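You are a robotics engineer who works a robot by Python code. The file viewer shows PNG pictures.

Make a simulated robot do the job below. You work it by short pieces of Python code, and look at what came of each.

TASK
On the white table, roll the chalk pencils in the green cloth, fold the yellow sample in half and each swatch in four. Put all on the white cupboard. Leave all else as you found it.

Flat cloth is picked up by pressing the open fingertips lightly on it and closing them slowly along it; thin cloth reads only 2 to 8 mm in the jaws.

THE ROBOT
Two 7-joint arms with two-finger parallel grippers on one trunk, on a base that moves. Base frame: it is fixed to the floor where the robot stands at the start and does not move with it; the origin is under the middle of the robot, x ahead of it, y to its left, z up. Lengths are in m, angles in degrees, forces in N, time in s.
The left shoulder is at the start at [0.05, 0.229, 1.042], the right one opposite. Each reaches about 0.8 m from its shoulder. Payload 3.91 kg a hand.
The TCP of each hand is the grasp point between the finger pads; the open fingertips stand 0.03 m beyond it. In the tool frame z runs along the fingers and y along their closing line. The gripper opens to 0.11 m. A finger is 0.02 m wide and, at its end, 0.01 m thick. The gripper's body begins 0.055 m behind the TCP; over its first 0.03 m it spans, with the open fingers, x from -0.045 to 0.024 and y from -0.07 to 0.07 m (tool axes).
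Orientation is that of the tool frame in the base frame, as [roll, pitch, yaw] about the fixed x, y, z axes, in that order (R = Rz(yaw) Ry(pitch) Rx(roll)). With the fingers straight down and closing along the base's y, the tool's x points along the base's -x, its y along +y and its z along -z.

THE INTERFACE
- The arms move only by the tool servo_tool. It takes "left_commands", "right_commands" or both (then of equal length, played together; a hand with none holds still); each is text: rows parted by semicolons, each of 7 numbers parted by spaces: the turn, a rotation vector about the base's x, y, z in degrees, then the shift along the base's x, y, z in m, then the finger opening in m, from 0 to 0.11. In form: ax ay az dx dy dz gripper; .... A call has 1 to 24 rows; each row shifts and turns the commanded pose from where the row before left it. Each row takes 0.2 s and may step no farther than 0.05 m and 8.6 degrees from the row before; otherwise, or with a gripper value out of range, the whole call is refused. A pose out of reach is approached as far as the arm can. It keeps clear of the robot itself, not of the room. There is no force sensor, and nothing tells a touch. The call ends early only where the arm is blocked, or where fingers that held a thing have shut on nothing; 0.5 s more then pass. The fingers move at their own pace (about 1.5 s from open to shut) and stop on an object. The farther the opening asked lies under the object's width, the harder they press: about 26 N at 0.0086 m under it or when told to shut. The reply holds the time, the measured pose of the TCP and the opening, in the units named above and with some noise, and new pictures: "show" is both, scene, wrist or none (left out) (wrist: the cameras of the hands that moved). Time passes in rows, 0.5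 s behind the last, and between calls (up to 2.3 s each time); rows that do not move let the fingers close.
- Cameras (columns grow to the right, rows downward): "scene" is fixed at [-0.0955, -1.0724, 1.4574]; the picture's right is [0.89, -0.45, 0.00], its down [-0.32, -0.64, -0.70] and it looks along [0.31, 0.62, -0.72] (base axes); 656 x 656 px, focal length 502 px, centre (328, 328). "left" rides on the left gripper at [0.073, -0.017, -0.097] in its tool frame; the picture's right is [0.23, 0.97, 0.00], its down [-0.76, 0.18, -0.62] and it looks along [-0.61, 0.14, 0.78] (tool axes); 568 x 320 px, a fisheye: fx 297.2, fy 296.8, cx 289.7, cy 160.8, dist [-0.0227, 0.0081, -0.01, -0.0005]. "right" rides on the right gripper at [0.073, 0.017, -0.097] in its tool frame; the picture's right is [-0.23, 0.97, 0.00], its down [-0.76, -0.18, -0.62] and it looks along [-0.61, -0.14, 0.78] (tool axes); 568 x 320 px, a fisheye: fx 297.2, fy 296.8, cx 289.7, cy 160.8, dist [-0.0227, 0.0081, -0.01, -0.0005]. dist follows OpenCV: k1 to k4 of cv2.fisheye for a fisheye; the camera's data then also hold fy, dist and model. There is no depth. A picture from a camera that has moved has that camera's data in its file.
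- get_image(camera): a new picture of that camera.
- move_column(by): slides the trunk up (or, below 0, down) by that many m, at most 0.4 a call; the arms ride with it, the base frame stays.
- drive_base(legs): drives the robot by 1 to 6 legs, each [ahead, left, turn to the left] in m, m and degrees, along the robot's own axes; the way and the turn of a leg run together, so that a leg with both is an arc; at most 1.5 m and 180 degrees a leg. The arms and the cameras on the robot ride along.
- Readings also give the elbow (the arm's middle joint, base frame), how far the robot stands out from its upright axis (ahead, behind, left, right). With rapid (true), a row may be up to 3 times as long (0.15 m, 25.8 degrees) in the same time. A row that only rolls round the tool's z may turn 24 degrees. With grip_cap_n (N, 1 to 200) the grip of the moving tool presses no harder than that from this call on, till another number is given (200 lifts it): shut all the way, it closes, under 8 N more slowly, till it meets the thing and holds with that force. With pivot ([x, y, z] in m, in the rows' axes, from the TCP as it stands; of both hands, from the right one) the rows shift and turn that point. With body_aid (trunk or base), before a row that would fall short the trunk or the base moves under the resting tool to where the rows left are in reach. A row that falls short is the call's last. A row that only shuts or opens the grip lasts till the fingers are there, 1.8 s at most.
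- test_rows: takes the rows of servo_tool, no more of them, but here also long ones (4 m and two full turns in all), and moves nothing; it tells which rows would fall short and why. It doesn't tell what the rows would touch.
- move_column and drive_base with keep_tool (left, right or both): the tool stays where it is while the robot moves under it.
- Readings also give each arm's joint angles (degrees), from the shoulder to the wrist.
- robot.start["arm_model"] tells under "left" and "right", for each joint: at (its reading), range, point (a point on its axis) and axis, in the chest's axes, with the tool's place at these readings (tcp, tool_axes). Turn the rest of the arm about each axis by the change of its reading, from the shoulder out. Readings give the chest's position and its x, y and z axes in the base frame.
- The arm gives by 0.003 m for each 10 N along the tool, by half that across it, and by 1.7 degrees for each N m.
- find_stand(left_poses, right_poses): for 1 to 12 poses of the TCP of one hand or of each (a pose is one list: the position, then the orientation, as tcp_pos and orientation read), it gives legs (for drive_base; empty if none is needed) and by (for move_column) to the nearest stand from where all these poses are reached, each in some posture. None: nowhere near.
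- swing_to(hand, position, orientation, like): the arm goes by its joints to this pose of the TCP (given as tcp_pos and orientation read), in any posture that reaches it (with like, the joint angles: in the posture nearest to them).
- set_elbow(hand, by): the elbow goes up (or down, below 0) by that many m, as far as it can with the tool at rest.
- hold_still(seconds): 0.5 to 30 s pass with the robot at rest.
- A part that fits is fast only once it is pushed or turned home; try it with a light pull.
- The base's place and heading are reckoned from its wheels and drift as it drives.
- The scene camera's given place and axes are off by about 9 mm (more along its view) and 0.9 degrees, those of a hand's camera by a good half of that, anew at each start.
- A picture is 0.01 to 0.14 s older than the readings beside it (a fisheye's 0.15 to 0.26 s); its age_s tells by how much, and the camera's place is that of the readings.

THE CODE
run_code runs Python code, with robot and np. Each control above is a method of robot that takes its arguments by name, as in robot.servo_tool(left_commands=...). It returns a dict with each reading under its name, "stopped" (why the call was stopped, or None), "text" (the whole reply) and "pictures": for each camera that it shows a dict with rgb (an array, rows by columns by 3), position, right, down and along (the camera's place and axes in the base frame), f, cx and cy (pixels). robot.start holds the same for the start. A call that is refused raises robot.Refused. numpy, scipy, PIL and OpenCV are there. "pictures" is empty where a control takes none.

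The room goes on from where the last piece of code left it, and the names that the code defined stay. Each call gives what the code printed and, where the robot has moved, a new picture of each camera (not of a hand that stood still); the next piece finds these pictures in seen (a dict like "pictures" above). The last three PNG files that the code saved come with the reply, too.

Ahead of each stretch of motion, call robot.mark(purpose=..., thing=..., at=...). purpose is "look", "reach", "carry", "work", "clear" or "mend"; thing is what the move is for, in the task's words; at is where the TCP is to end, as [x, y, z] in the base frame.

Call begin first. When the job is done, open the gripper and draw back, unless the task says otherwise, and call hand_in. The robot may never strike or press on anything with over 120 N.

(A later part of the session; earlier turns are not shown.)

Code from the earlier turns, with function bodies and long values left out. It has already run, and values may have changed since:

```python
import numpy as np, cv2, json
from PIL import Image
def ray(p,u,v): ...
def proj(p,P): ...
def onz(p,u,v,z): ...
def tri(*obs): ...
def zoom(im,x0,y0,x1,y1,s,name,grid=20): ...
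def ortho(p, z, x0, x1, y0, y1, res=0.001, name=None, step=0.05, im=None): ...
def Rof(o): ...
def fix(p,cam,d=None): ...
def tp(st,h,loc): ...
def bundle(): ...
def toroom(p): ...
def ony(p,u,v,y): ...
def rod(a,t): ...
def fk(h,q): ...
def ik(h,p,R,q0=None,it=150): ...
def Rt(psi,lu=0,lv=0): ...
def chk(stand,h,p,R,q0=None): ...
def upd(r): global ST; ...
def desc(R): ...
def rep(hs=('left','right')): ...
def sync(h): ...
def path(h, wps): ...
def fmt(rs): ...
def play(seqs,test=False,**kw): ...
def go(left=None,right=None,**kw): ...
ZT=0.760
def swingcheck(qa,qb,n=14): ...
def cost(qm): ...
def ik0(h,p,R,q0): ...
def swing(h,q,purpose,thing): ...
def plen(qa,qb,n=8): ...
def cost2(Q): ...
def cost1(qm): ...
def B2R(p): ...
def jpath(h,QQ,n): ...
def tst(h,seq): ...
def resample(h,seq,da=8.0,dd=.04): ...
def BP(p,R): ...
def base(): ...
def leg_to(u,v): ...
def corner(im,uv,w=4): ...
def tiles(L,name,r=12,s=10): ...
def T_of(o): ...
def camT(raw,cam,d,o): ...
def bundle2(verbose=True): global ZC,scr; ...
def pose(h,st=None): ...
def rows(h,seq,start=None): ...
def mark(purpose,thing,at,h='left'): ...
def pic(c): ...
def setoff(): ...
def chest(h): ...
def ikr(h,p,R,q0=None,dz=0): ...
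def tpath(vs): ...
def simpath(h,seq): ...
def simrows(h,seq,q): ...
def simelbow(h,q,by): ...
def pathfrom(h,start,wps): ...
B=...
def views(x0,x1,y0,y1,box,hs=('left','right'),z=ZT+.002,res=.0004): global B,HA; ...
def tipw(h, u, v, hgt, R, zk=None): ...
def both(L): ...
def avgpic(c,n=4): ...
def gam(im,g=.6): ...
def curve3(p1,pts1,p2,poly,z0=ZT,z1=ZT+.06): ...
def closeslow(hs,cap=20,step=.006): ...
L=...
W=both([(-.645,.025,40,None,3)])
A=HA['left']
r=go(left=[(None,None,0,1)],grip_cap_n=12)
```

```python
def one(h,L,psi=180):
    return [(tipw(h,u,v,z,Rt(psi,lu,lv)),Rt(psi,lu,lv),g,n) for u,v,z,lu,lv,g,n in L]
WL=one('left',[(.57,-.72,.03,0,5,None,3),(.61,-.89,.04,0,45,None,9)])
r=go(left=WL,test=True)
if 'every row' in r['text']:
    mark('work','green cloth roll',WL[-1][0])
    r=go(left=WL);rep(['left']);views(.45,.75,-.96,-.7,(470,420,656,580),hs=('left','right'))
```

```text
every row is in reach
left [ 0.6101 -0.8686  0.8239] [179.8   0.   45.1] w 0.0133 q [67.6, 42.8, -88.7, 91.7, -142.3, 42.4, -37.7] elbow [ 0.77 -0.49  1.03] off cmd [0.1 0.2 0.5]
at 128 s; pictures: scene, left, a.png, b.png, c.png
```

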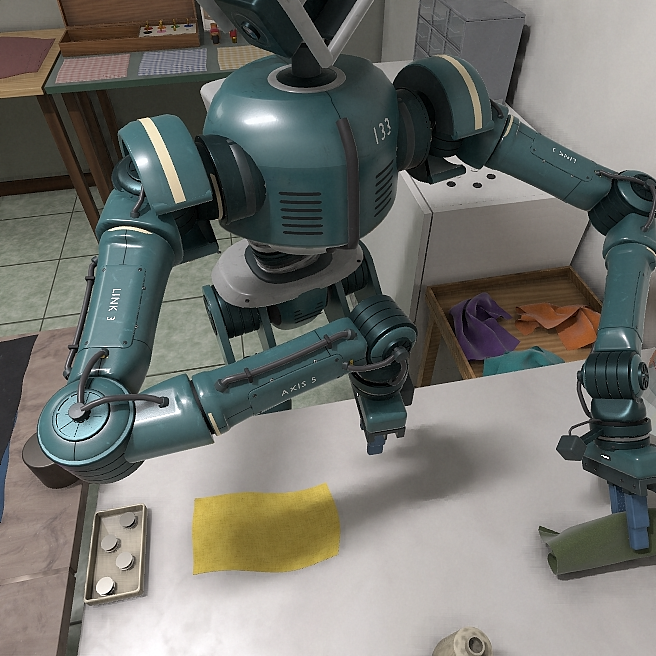

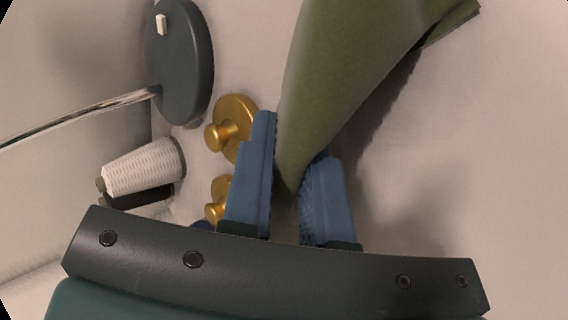

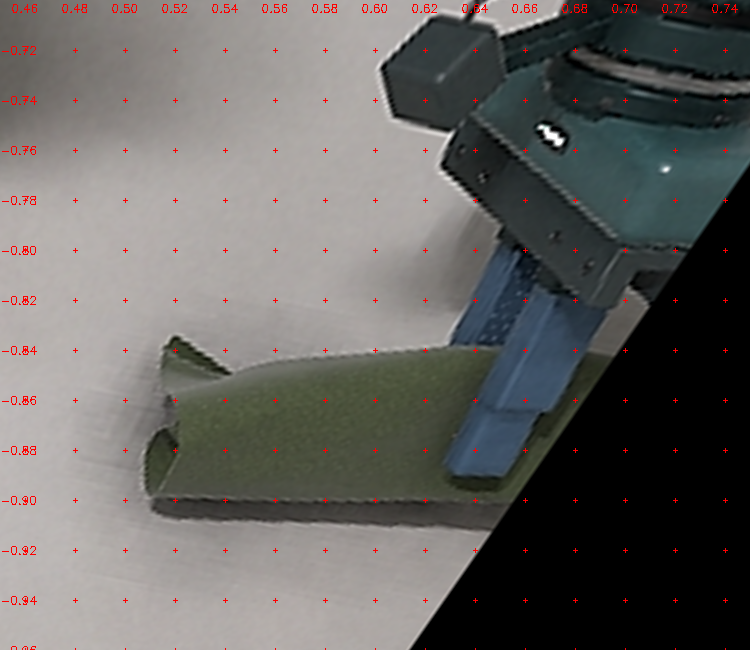

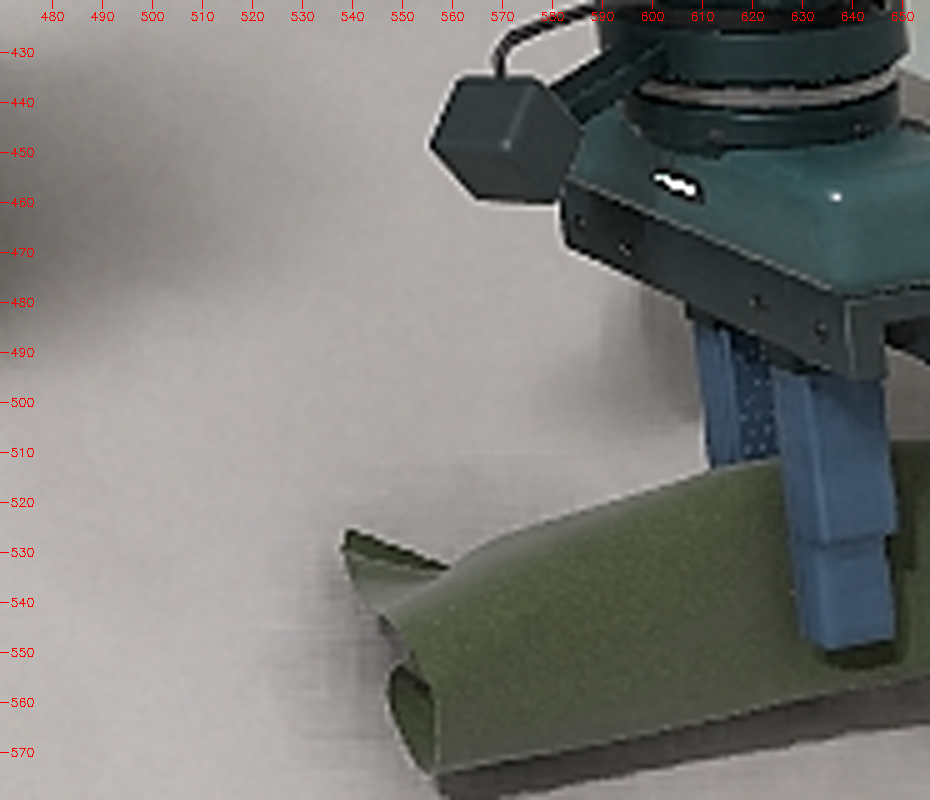

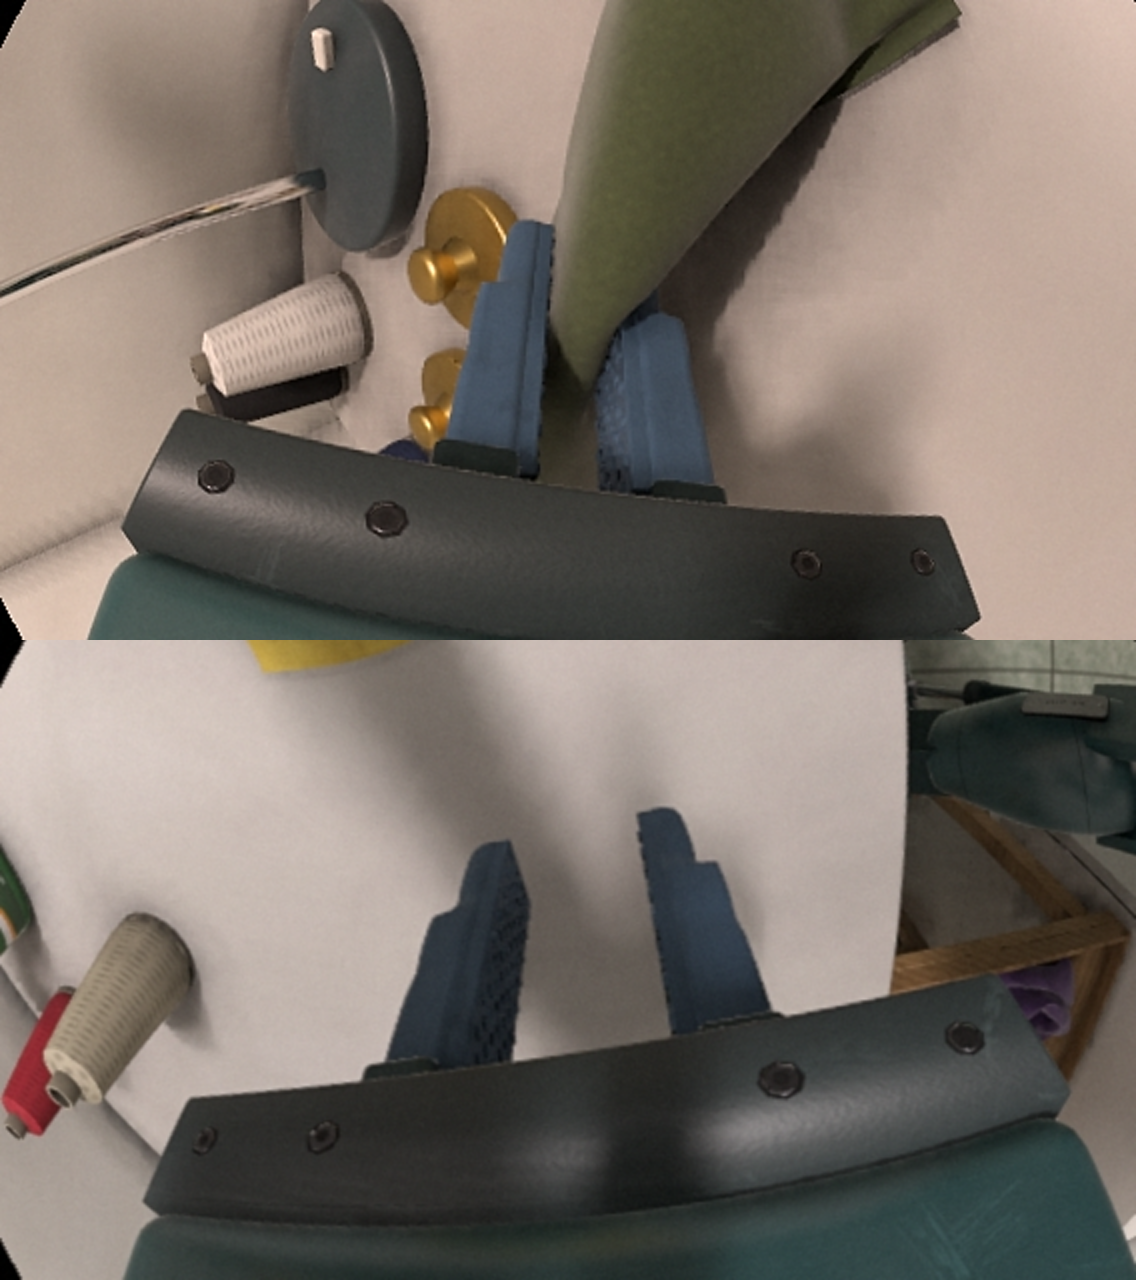

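```python
WR=[((.39,-.83,.845),Rt(180,-45,0),.06,8)]
r=go(right=WR,test=True)
if 'every row' in r['text']:
    mark('look','green cloth roll',WR[-1][0],'right')
    r=go(right=WR);rep()
    A_=avgpic('right',6);q=proj(A_,np.array([.5,-.885,.785]))[0];print(q)
    x,y=int(q[0]),int(q[1]);zoom(gam(A_['rgb'],.5),max(x-70,0),max(y-60,0),x+70,y+60,8,'a.png',10)
```

```text
every row is in reach
left [ 0.6101 -0.8684  0.8244] [179.9  -0.1  45. ] w 0.0133 q [67.7, 42.8, -88.7, 91.8, -142.1, 42.6, -37.8] elbow [ 0.77 -0.49  1.03] off cmd [0.1 0.4 1. ]
right [ 0.39   -0.8305  0.845 ] [180.  -44.9   0.5] w 0.0597 q [57.8, 36.2, -72.8, 96.0, 79.9, -47.0, -22.9] elbow [-0.02 -0.74  0.99] off cmd [-0.  -0.5  0. ]
[237.5664 106.3273]
at 130 s; pictures: scene, right, a.png
```

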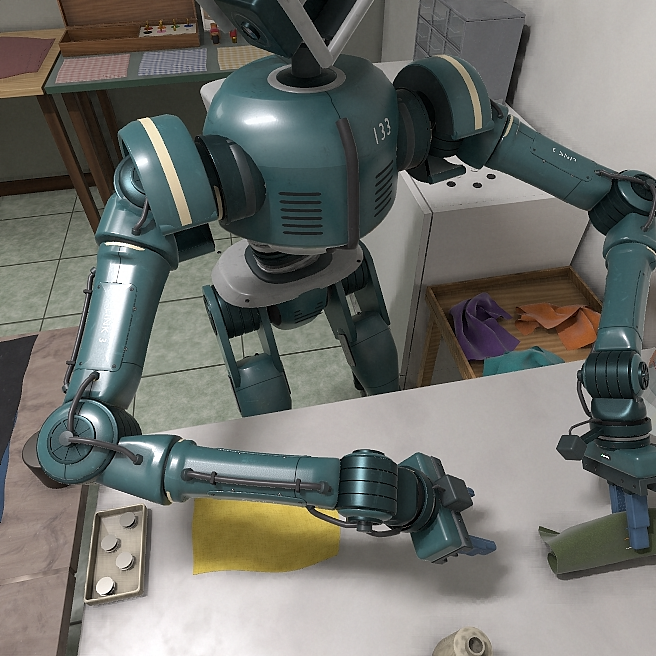

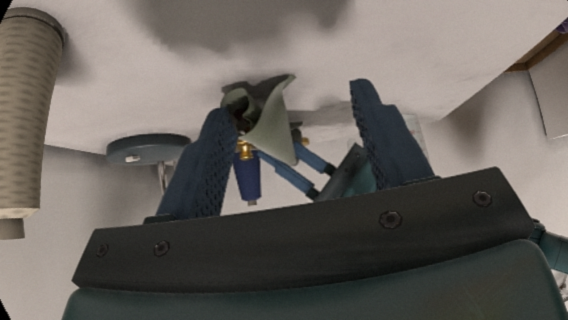

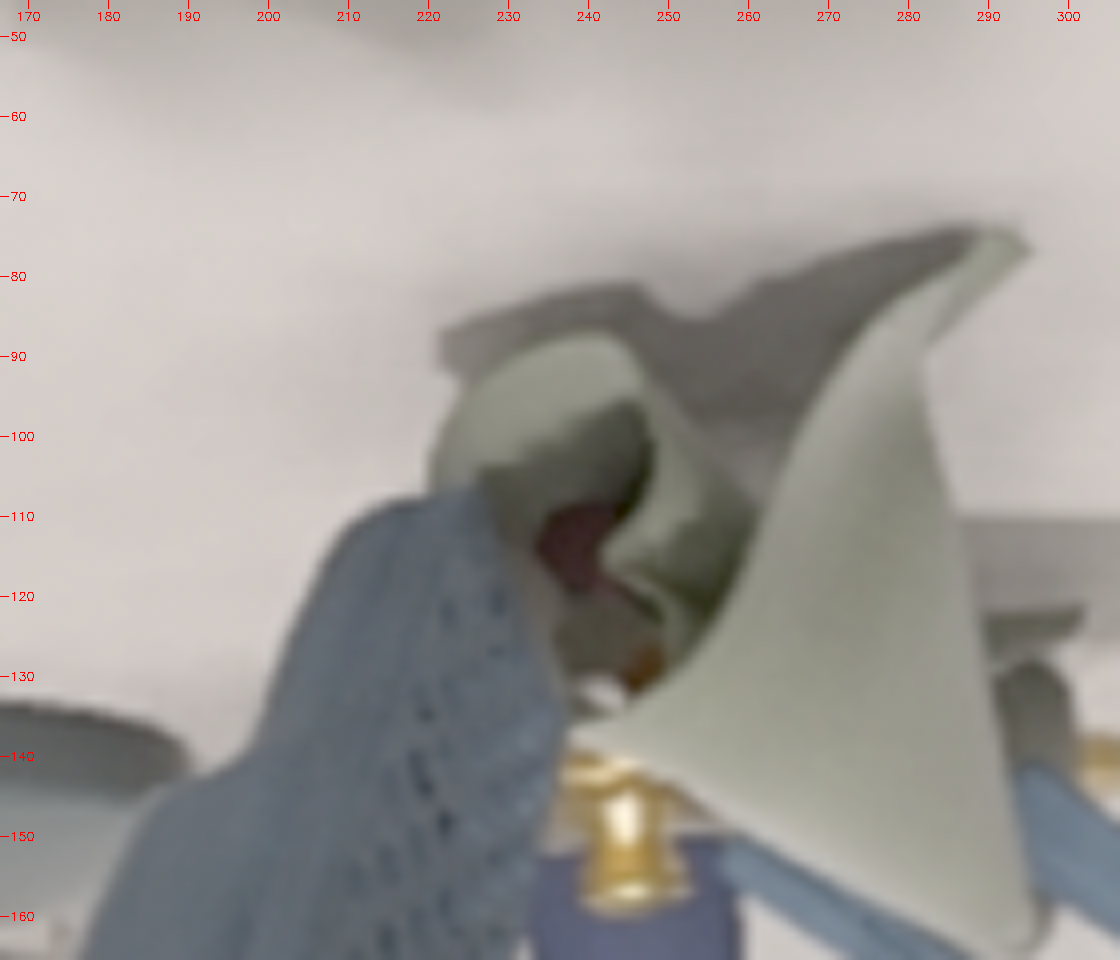

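```python
def section(p,u,v0,v1,z0,z1,res,name,g=.5):
    vs=np.arange(v0,v1,res);zs=np.arange(z1,z0,-res);V,Z=np.meshgrid(vs,zs)
    uv=proj(p,np.stack([np.full(V.size,u),V.ravel(),Z.ravel()],-1)).astype(np.float32).reshape(*V.shape,2)
    o=cv2.remap(gam(p['rgb'],g),uv[...,0],uv[...,1],cv2.INTER_CUBIC)
    for v in np.arange(np.ceil(v0/.01)*.01,v1,.01):
        x=int((v-v0)/res);cv2.putText(o,'%.2f'%v,(x-16,12),0,.38,(255,0,0),1)
        for z in np.arange(np.ceil(z0/.01)*.01,z1,.01): cv2.drawMarker(o,(x,int((z1-z)/res)),(255,0,0),0,4,1)
    for z in np.arange(np.ceil(z0/.01)*.01,z1,.01): cv2.putText(o,'%.2f'%z,(0,int((z1-z)/res)),0,.38,(255,0,0),1)
    Image.fromarray(o).save(name)
section(A_,.50,-.94,-.80,.75,.85,.00013,'a.png')
```

```text
at 130 s; pictures: a.png
```

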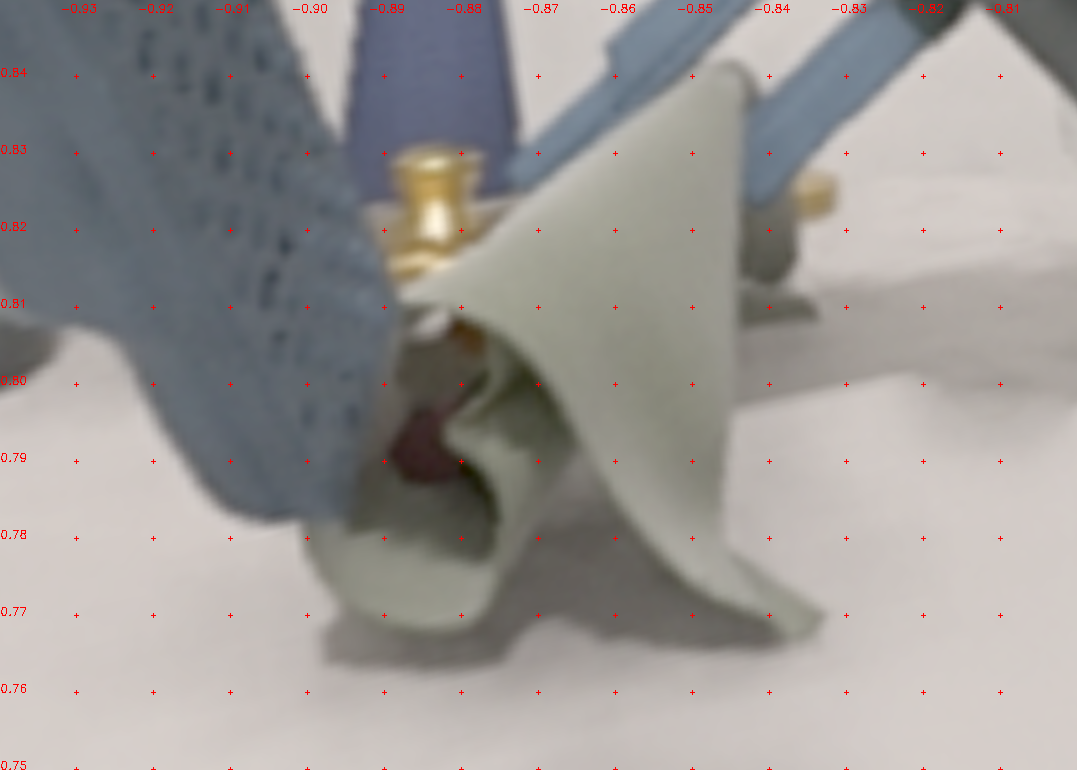

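```python
WL=one('left',[(.60,-.86,.045,0,25,None,4),(.57,-.785,.042,0,0,None,5),(.567,-.785,.026,0,-12,None,3),(.567,-.80,.016,0,-22,None,3)])
WR=[((.36,-.76,.87),Rt(180,-20,0),None,5),((.36,-.70,.87),Rt(180),.024,5)]
r=go(left=WL,right=WR,test=True)
if 'every row' in r['text']:
    mark('mend','green cloth roll',WL[-1][0])
    r=go(left=WL,right=WR);rep();views(.42,.72,-.89,-.63,(440,380,656,540),hs=('left','right'))
```

```text
every row is in reach
left [ 0.5671 -0.8113  0.8067] [-179.9   -0.2  -22. ] w 0.0133 q [77.1, 12.1, -93.7, 45.7, -88.4, 97.8, -73.1] elbow [ 0.65 -0.61  1.05] off cmd [ 0.1 -0.1  0.6]
right [ 0.3596 -0.6998  0.8707] [-179.9   -0.     0.4] w 0.0243 q [75.1, 20.7, -86.3, 110.2, 75.9, -93.3, 16.0] elbow [ 0.07 -0.78  1.05] off cmd [-0.4  0.2  0.7]
at 134 s; pictures: scene, right, left, a.png, b.png, c.png
```

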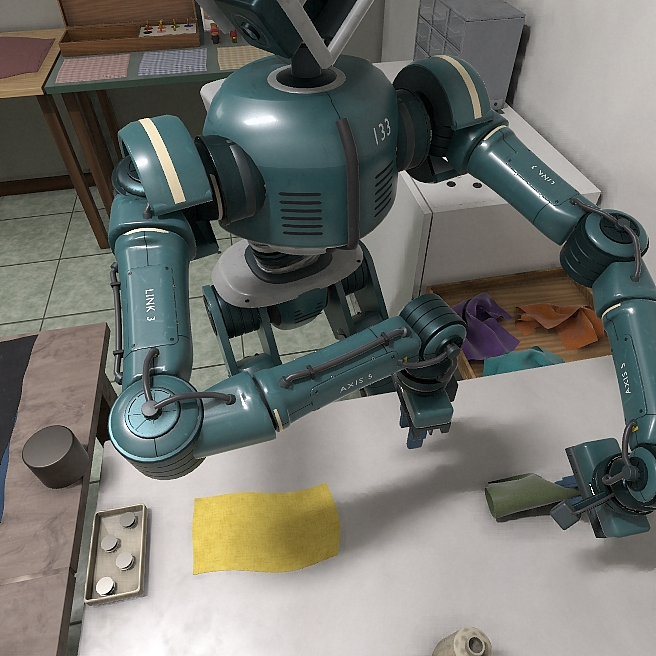

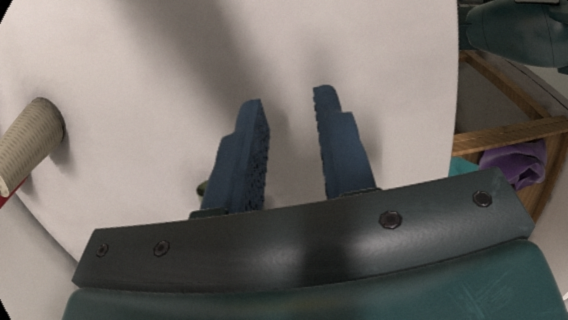

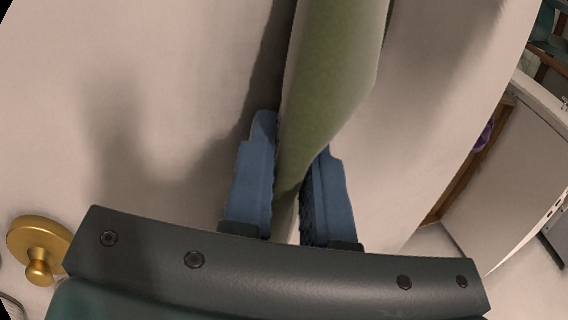

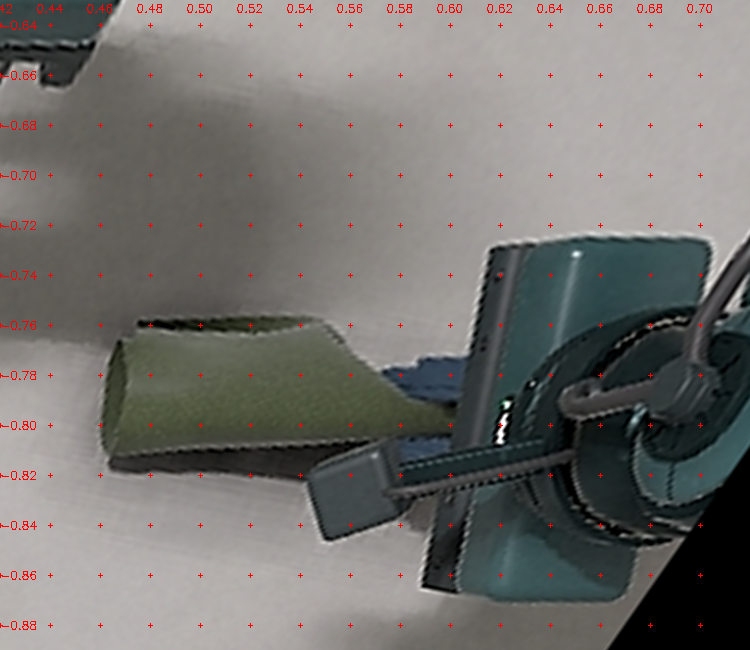

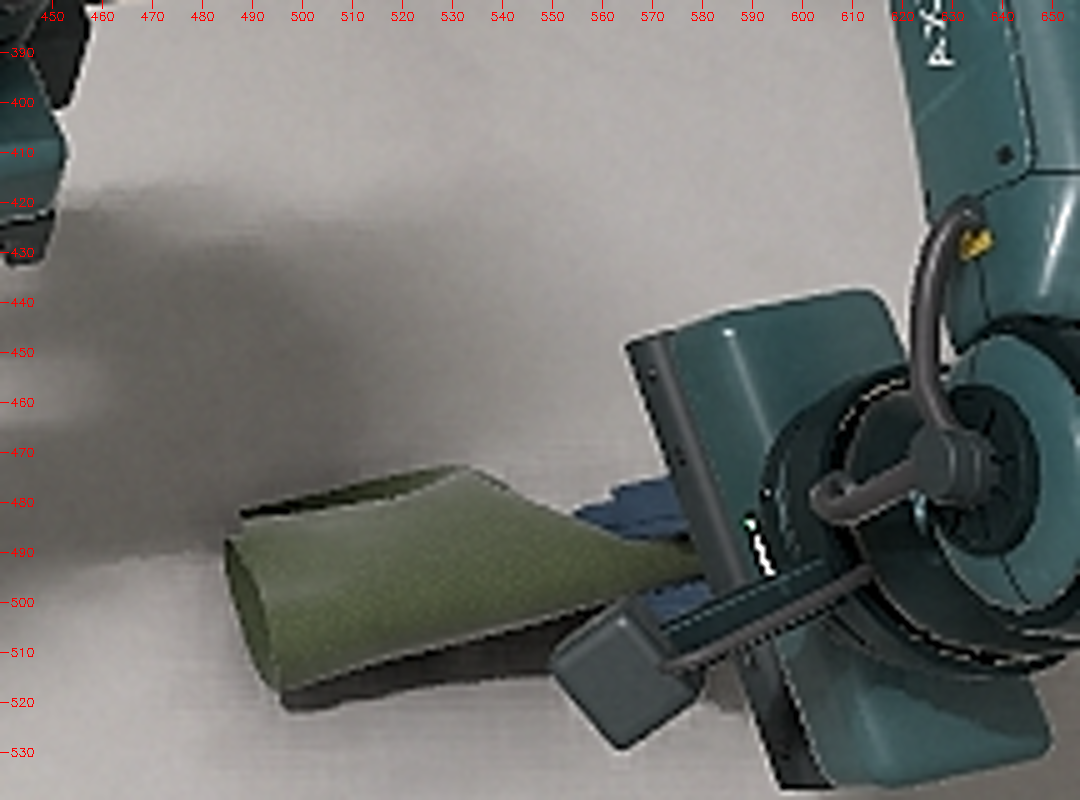

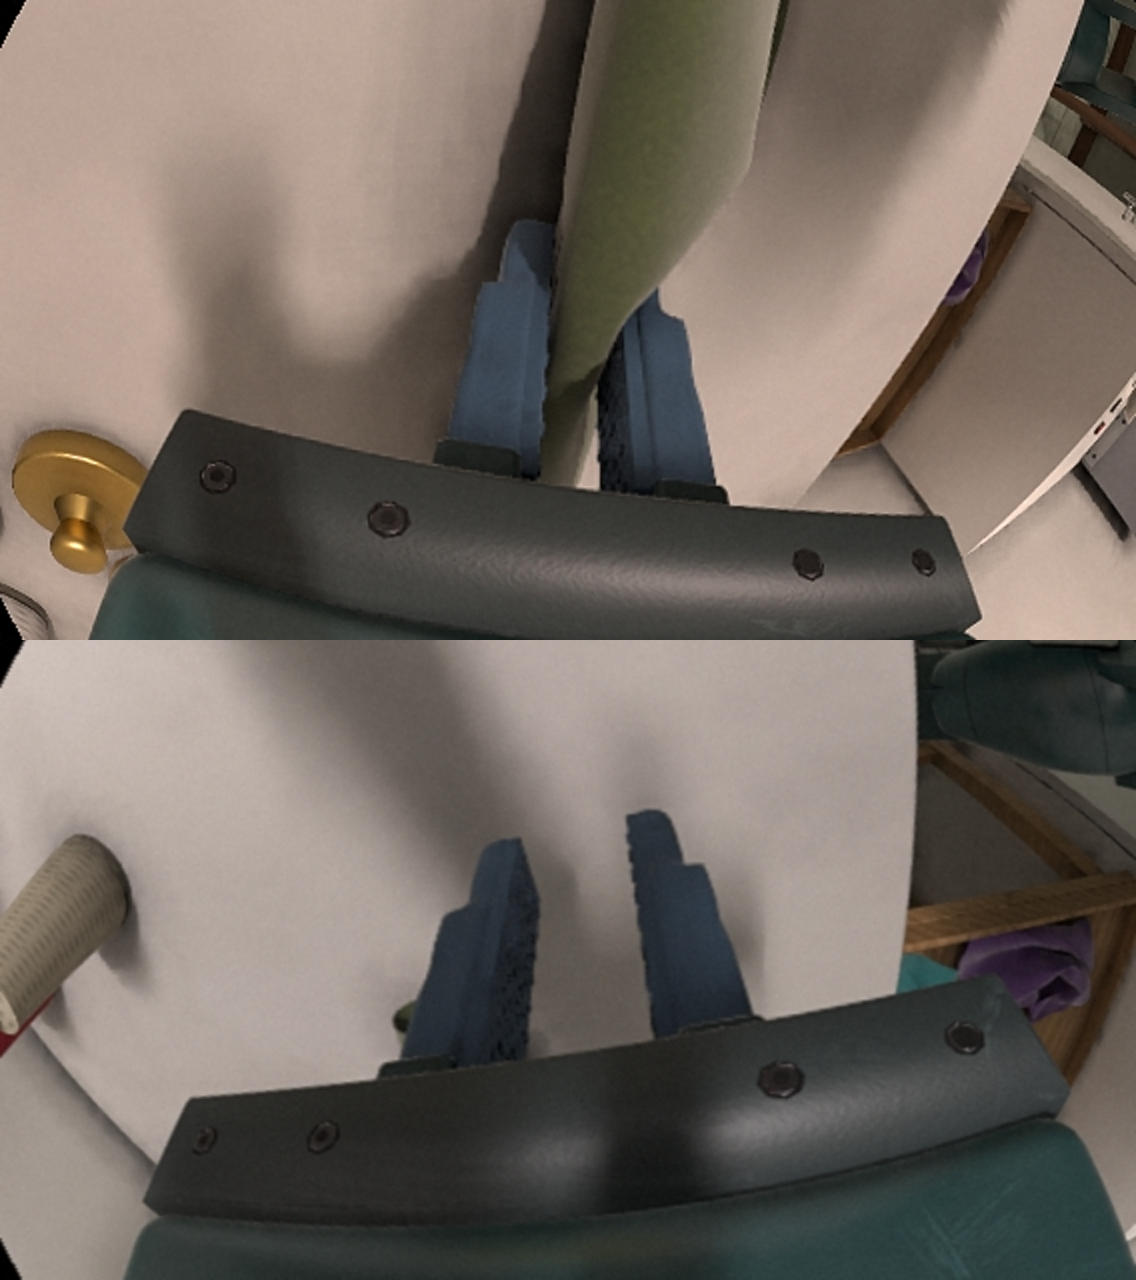

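```python
WL=one('left',[(.567,-.812,.017,0,-15,.035,3),(.567,-.823,.018,0,-8,.058,4),(.567,-.823,.06,0,0,.07,4),(.66,-.74,.085,0,0,.024,6)])
r=go(left=WL,test=True)
if 'every row' in r['text']:
    mark('clear','green cloth roll',WL[-1][0])
    r=go(left=WL);rep();views(.42,.72,-.89,-.63,(440,380,656,540),hs=('left',))
```

```text
every row is in reach
left [ 0.6603 -0.7398  0.8781] [180.   -0.1   0.2] w 0.0391 q [83.8, 49.7, -91.4, 93.8, -94.6, 84.0, -63.0] elbow [ 0.79 -0.47  1.1 ] off cmd [0.3 0.2 0.9]
right [ 0.3593 -0.7001  0.8706] [180.    0.    0.4] w 0.0243 q [75.0, 20.7, -86.4, 110.2, 75.8, -93.2, 16.0] elbow [ 0.07 -0.77  1.05] off cmd [-0.7 -0.1  0.6]
at 138 s; pictures: scene, left, a.png, b.png, c.png
```

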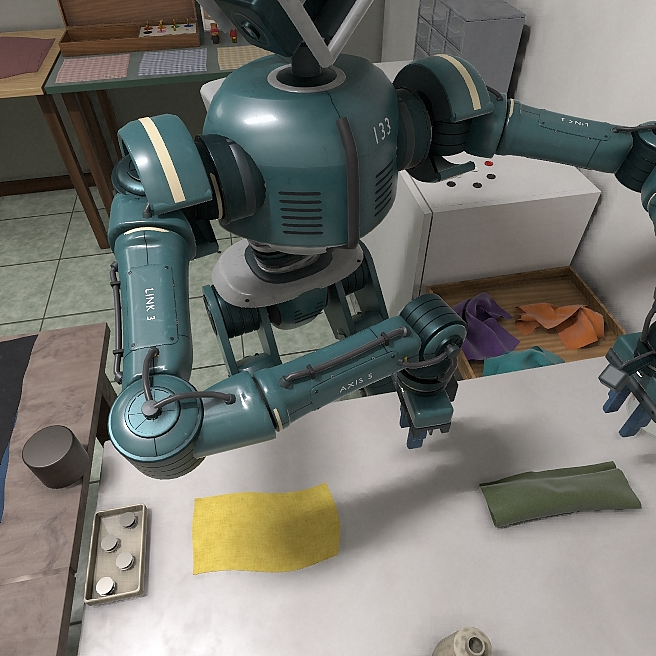

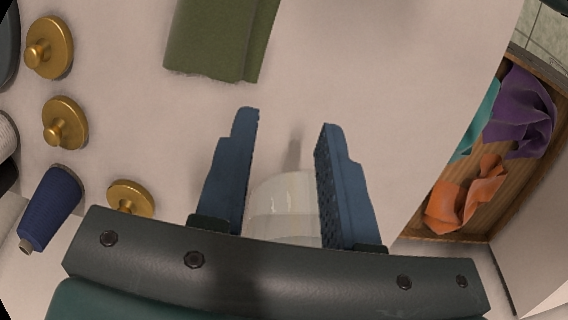

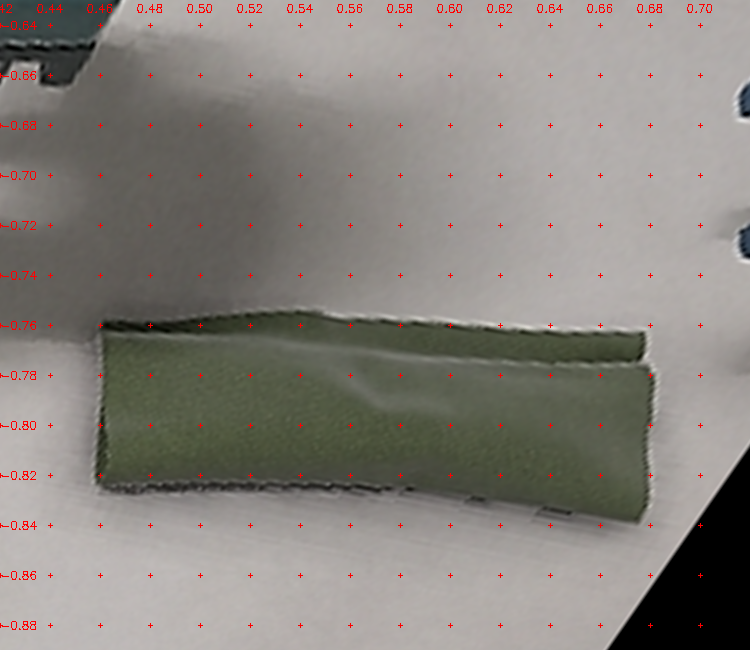

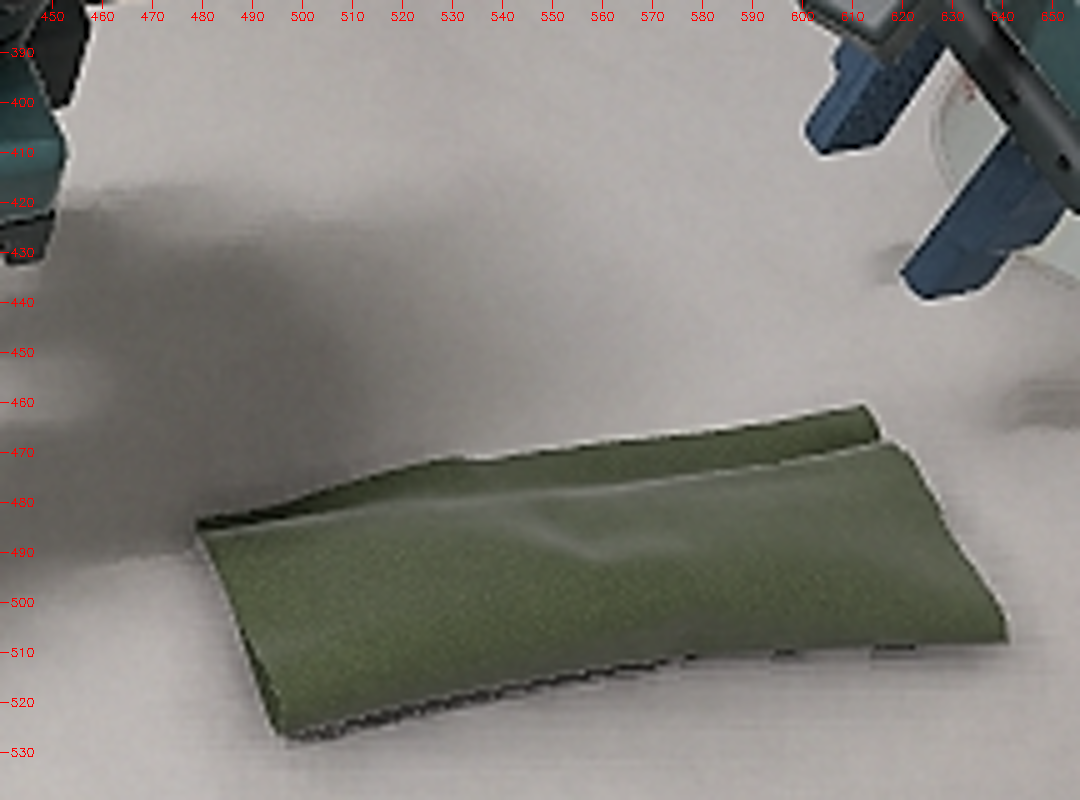

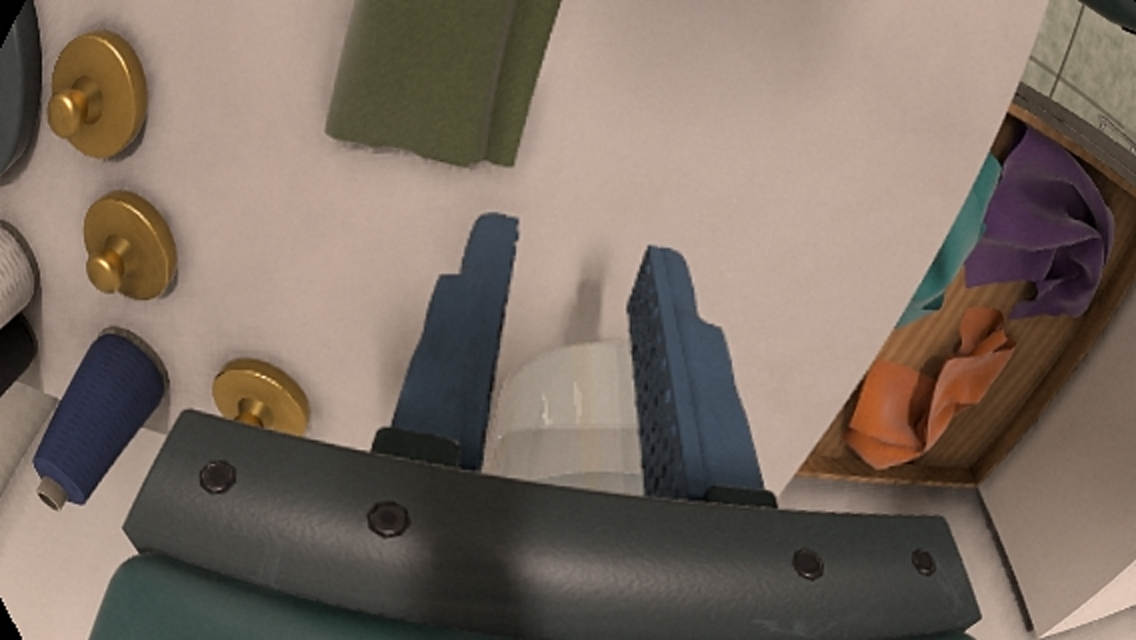

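```python
WR=[((.385,-.808,.835),Rt(180,-42,0),.09,8)]
r=go(right=WR,test=True)
if 'every row' in r['text']:
    mark('look','green cloth roll',WR[-1][0],'right')
    r=go(right=WR);rep()
    A_=avgpic('right',8);section(A_,.458,-.86,-.74,.75,.825,.00011,'a.png',.45)
```

```text
every row is in reach
left [ 0.6603 -0.7396  0.8781] [180.   -0.1   0.2] w 0.0239 q [83.8, 49.7, -91.4, 93.8, -94.6, 84.0, -63.1] elbow [ 0.79 -0.47  1.1 ] off cmd [0.3 0.4 0.9]
right [ 0.3847 -0.8088  0.8362] [179.9 -41.7   0.1] w 0.0897 q [57.5, 36.9, -74.6, 100.1, 75.1, -48.9, -16.9] elbow [-0.02 -0.74  0.99] off cmd [-0.3 -0.8  1.2]
at 140 s; pictures: scene, right, left, a.png
```

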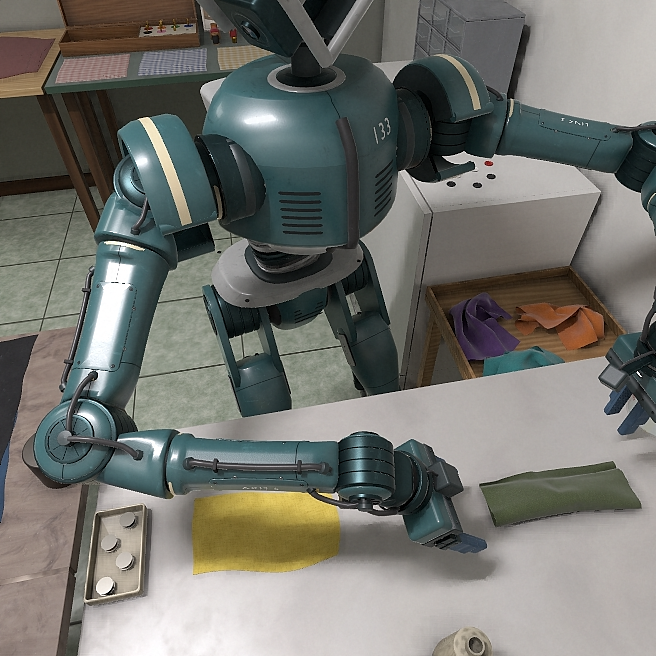

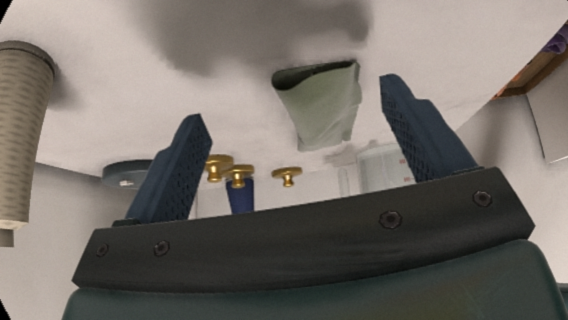

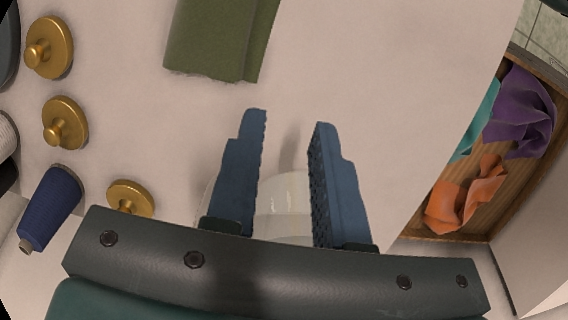

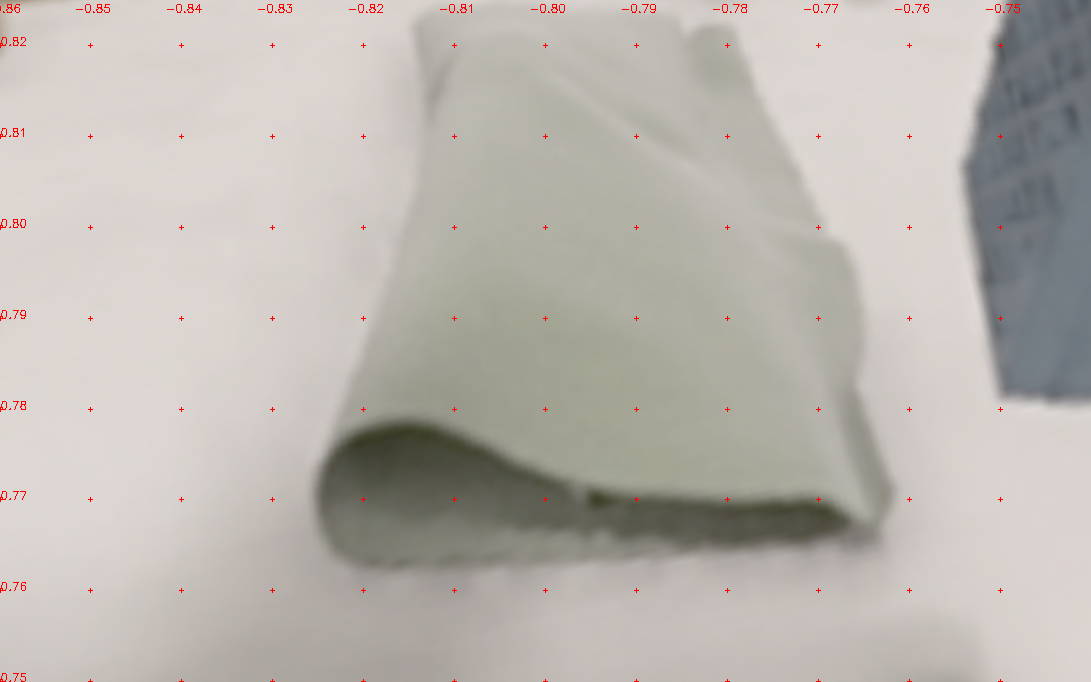

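```python
WR=[((.39,-.79,.86),Rt(180,-15,0),.02,5)]
WL=one('left',[(.59,-.762,.05,0,0,.02,5),(.58,-.764,.03,0,0,.02,2)])
mark('mend','green cloth',WL[-1][0])
r=go(left=WL,right=WR);rep()
A=avgpic('left');B=avgpic('scene')
ortho(A,ZT+.003,.5,.72,-.86,-.72,.00022,'a.png',.01,im=gam(A['rgb']))
ortho(B,ZT+.003,.5,.72,-.86,-.72,.00022,'b.png',.01,im=gam(B['rgb']));
```

```text
left [ 0.5796 -0.7638  0.8232] [180.   -0.2   0.2] w 0.0209 q [78.3, 37.4, -93.5, 90.6, -99.8, 79.5, -53.0] elbow [ 0.75 -0.53  1.07] off cmd [-0.4  0.2  1. ]
right [ 0.3899 -0.7891  0.8612] [179.7 -14.7   0.5] w 0.0331 q [72.1, 24.8, -82.0, 97.0, 74.0, -77.5, -1.6] elbow [ 0.05 -0.77  1.04] off cmd [-0.1  0.9  1.2]
at 142 s; pictures: scene, right, left, a.png, b.png
```

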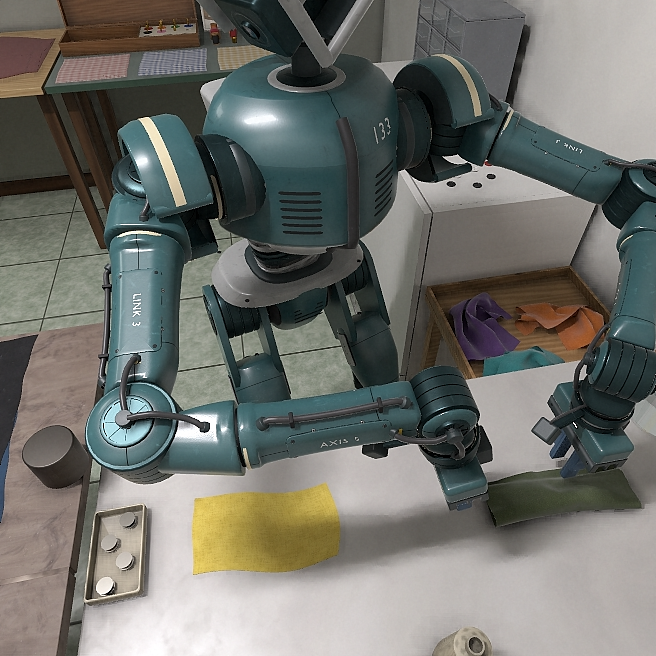

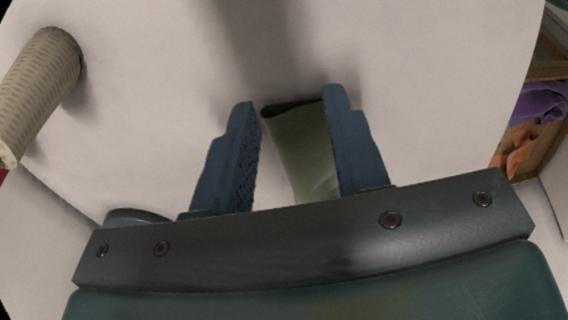

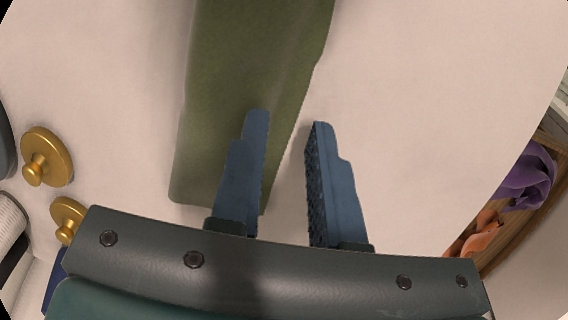

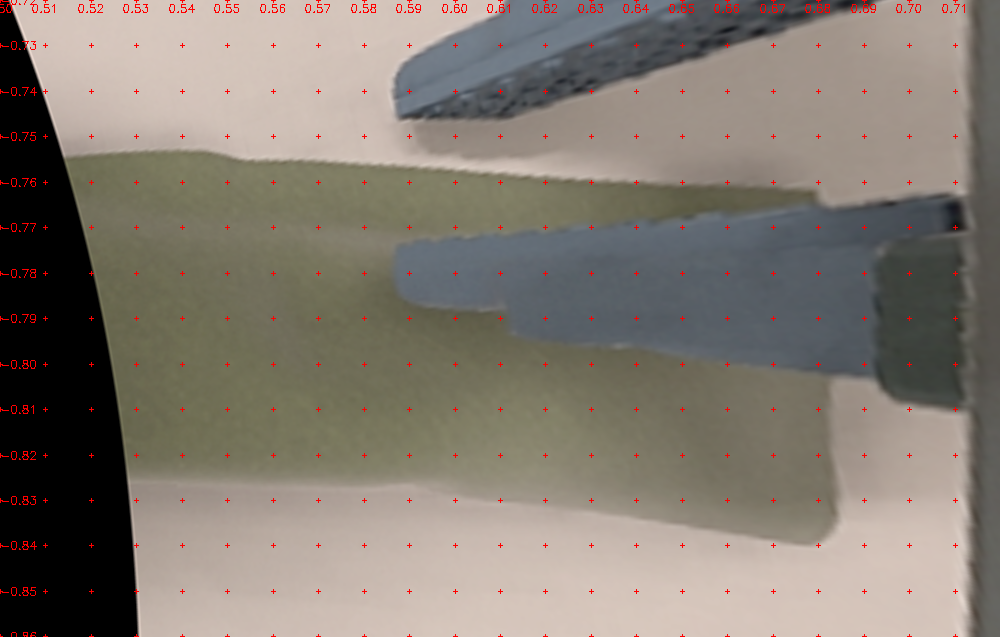

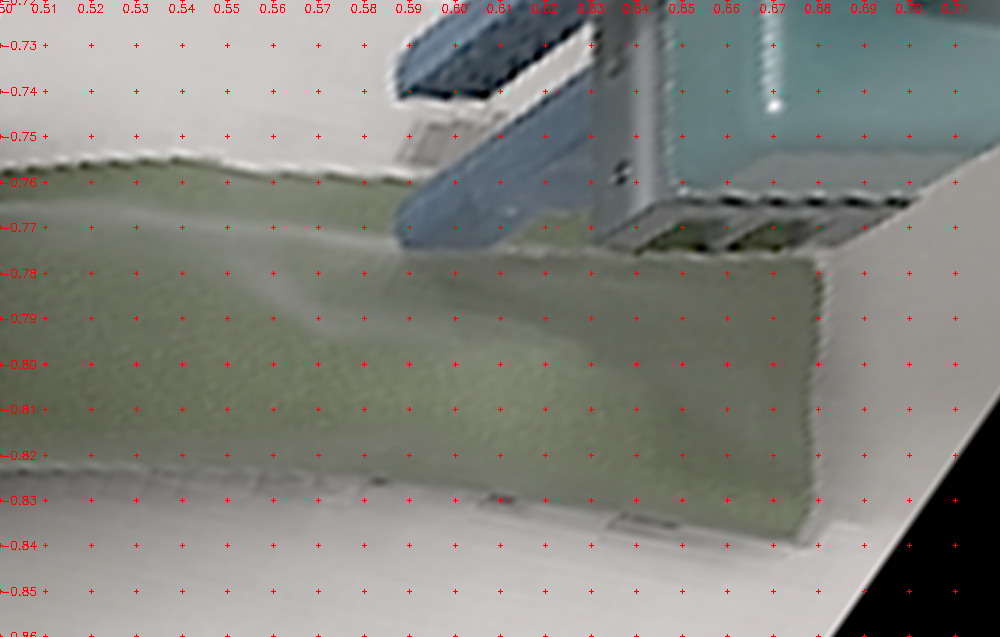

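```python
r=go(left=[((.58,-.760,.805),None,.017,3),((.58,-.760,.7918),None,None,3)]);rep(['left'])
if abs(pose('left')[0][2]-.795)<.002:
    r=closeslow(['left']);rep(['left'])
A=avgpic('left');zoom(gam(A['rgb']),180,0,400,200,5,'a.png',10)
```

```text
left [ 0.5802 -0.7596  0.7951] [180.   -0.2   0.4] w 0.0179 q [76.7, 37.1, -96.2, 89.6, -101.3, 75.6, -52.8] elbow [ 0.75 -0.53  1.06] off cmd [0.2 0.4 3.3]
left [ 0.58   -0.7607  0.7951] [-179.9   -0.2    0.6] w 0.0015 q [76.7, 37.1, -96.2, 89.5, -101.3, 75.5, -52.8] elbow [ 0.75 -0.53  1.06] off cmd [ 0.  -0.7  3.3]
at 145 s; pictures: scene, right, left, a.png
```

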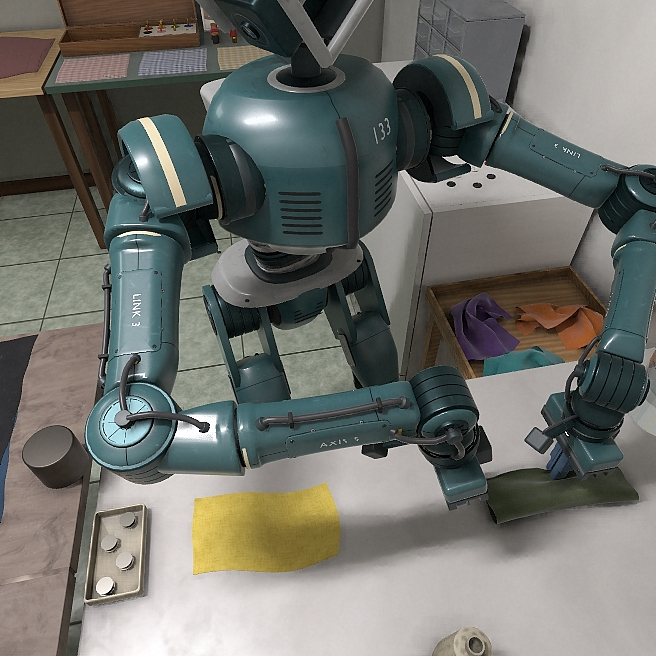

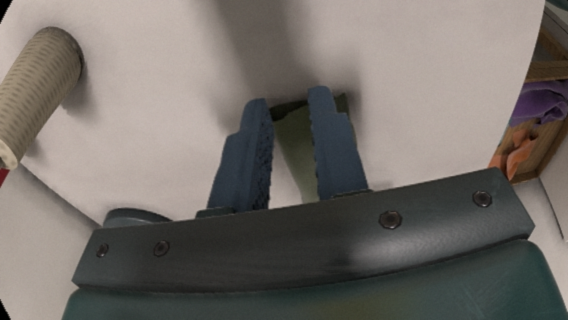

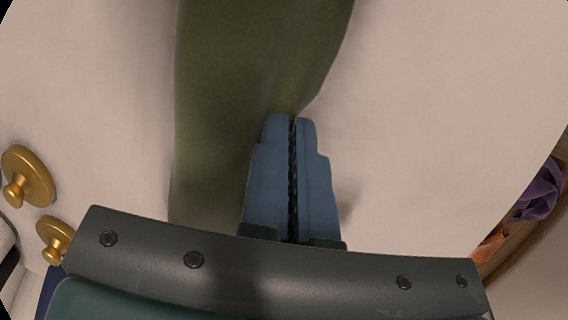

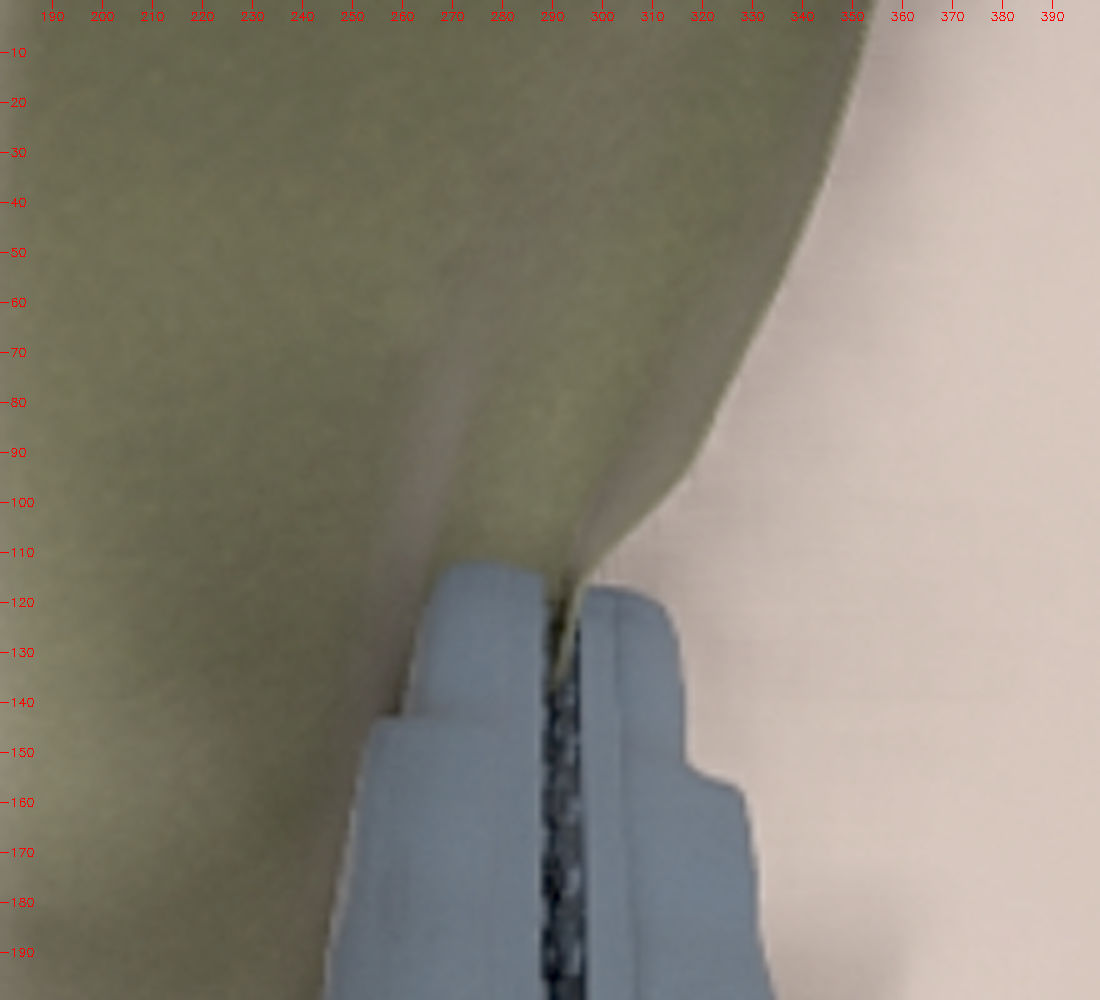

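```python
WL=one('left',[(.58,-.762,.028,0,0,None,3),(.58,-.783,.06,0,0,None,3),(.58,-.82,.068,0,-3,None,3),(.58,-.862,.048,0,-6,None,3),(.58,-.888,.016,0,-9,None,3),(.58,-.893,.008,0,-10,None,2)])
r=go(left=WL,test=True)
if 'every row' in r['text']:
    mark('mend','green cloth',WL[-1][0])
    r=go(left=WL);rep(['left']);views(.42,.72,-.93,-.7,(460,420,656,580),hs=('left','right'))
```

```text
left hand would fall short: row 15, 16, 17 (row 15: the arm is stretched; short by 0.004 m and 0.0 degrees; the last pose is in reach with the trunk moved by -0.1 m; with body_aid the robot looks for a place from which the rows are in reach)
at 145 s; pictures: scene
```

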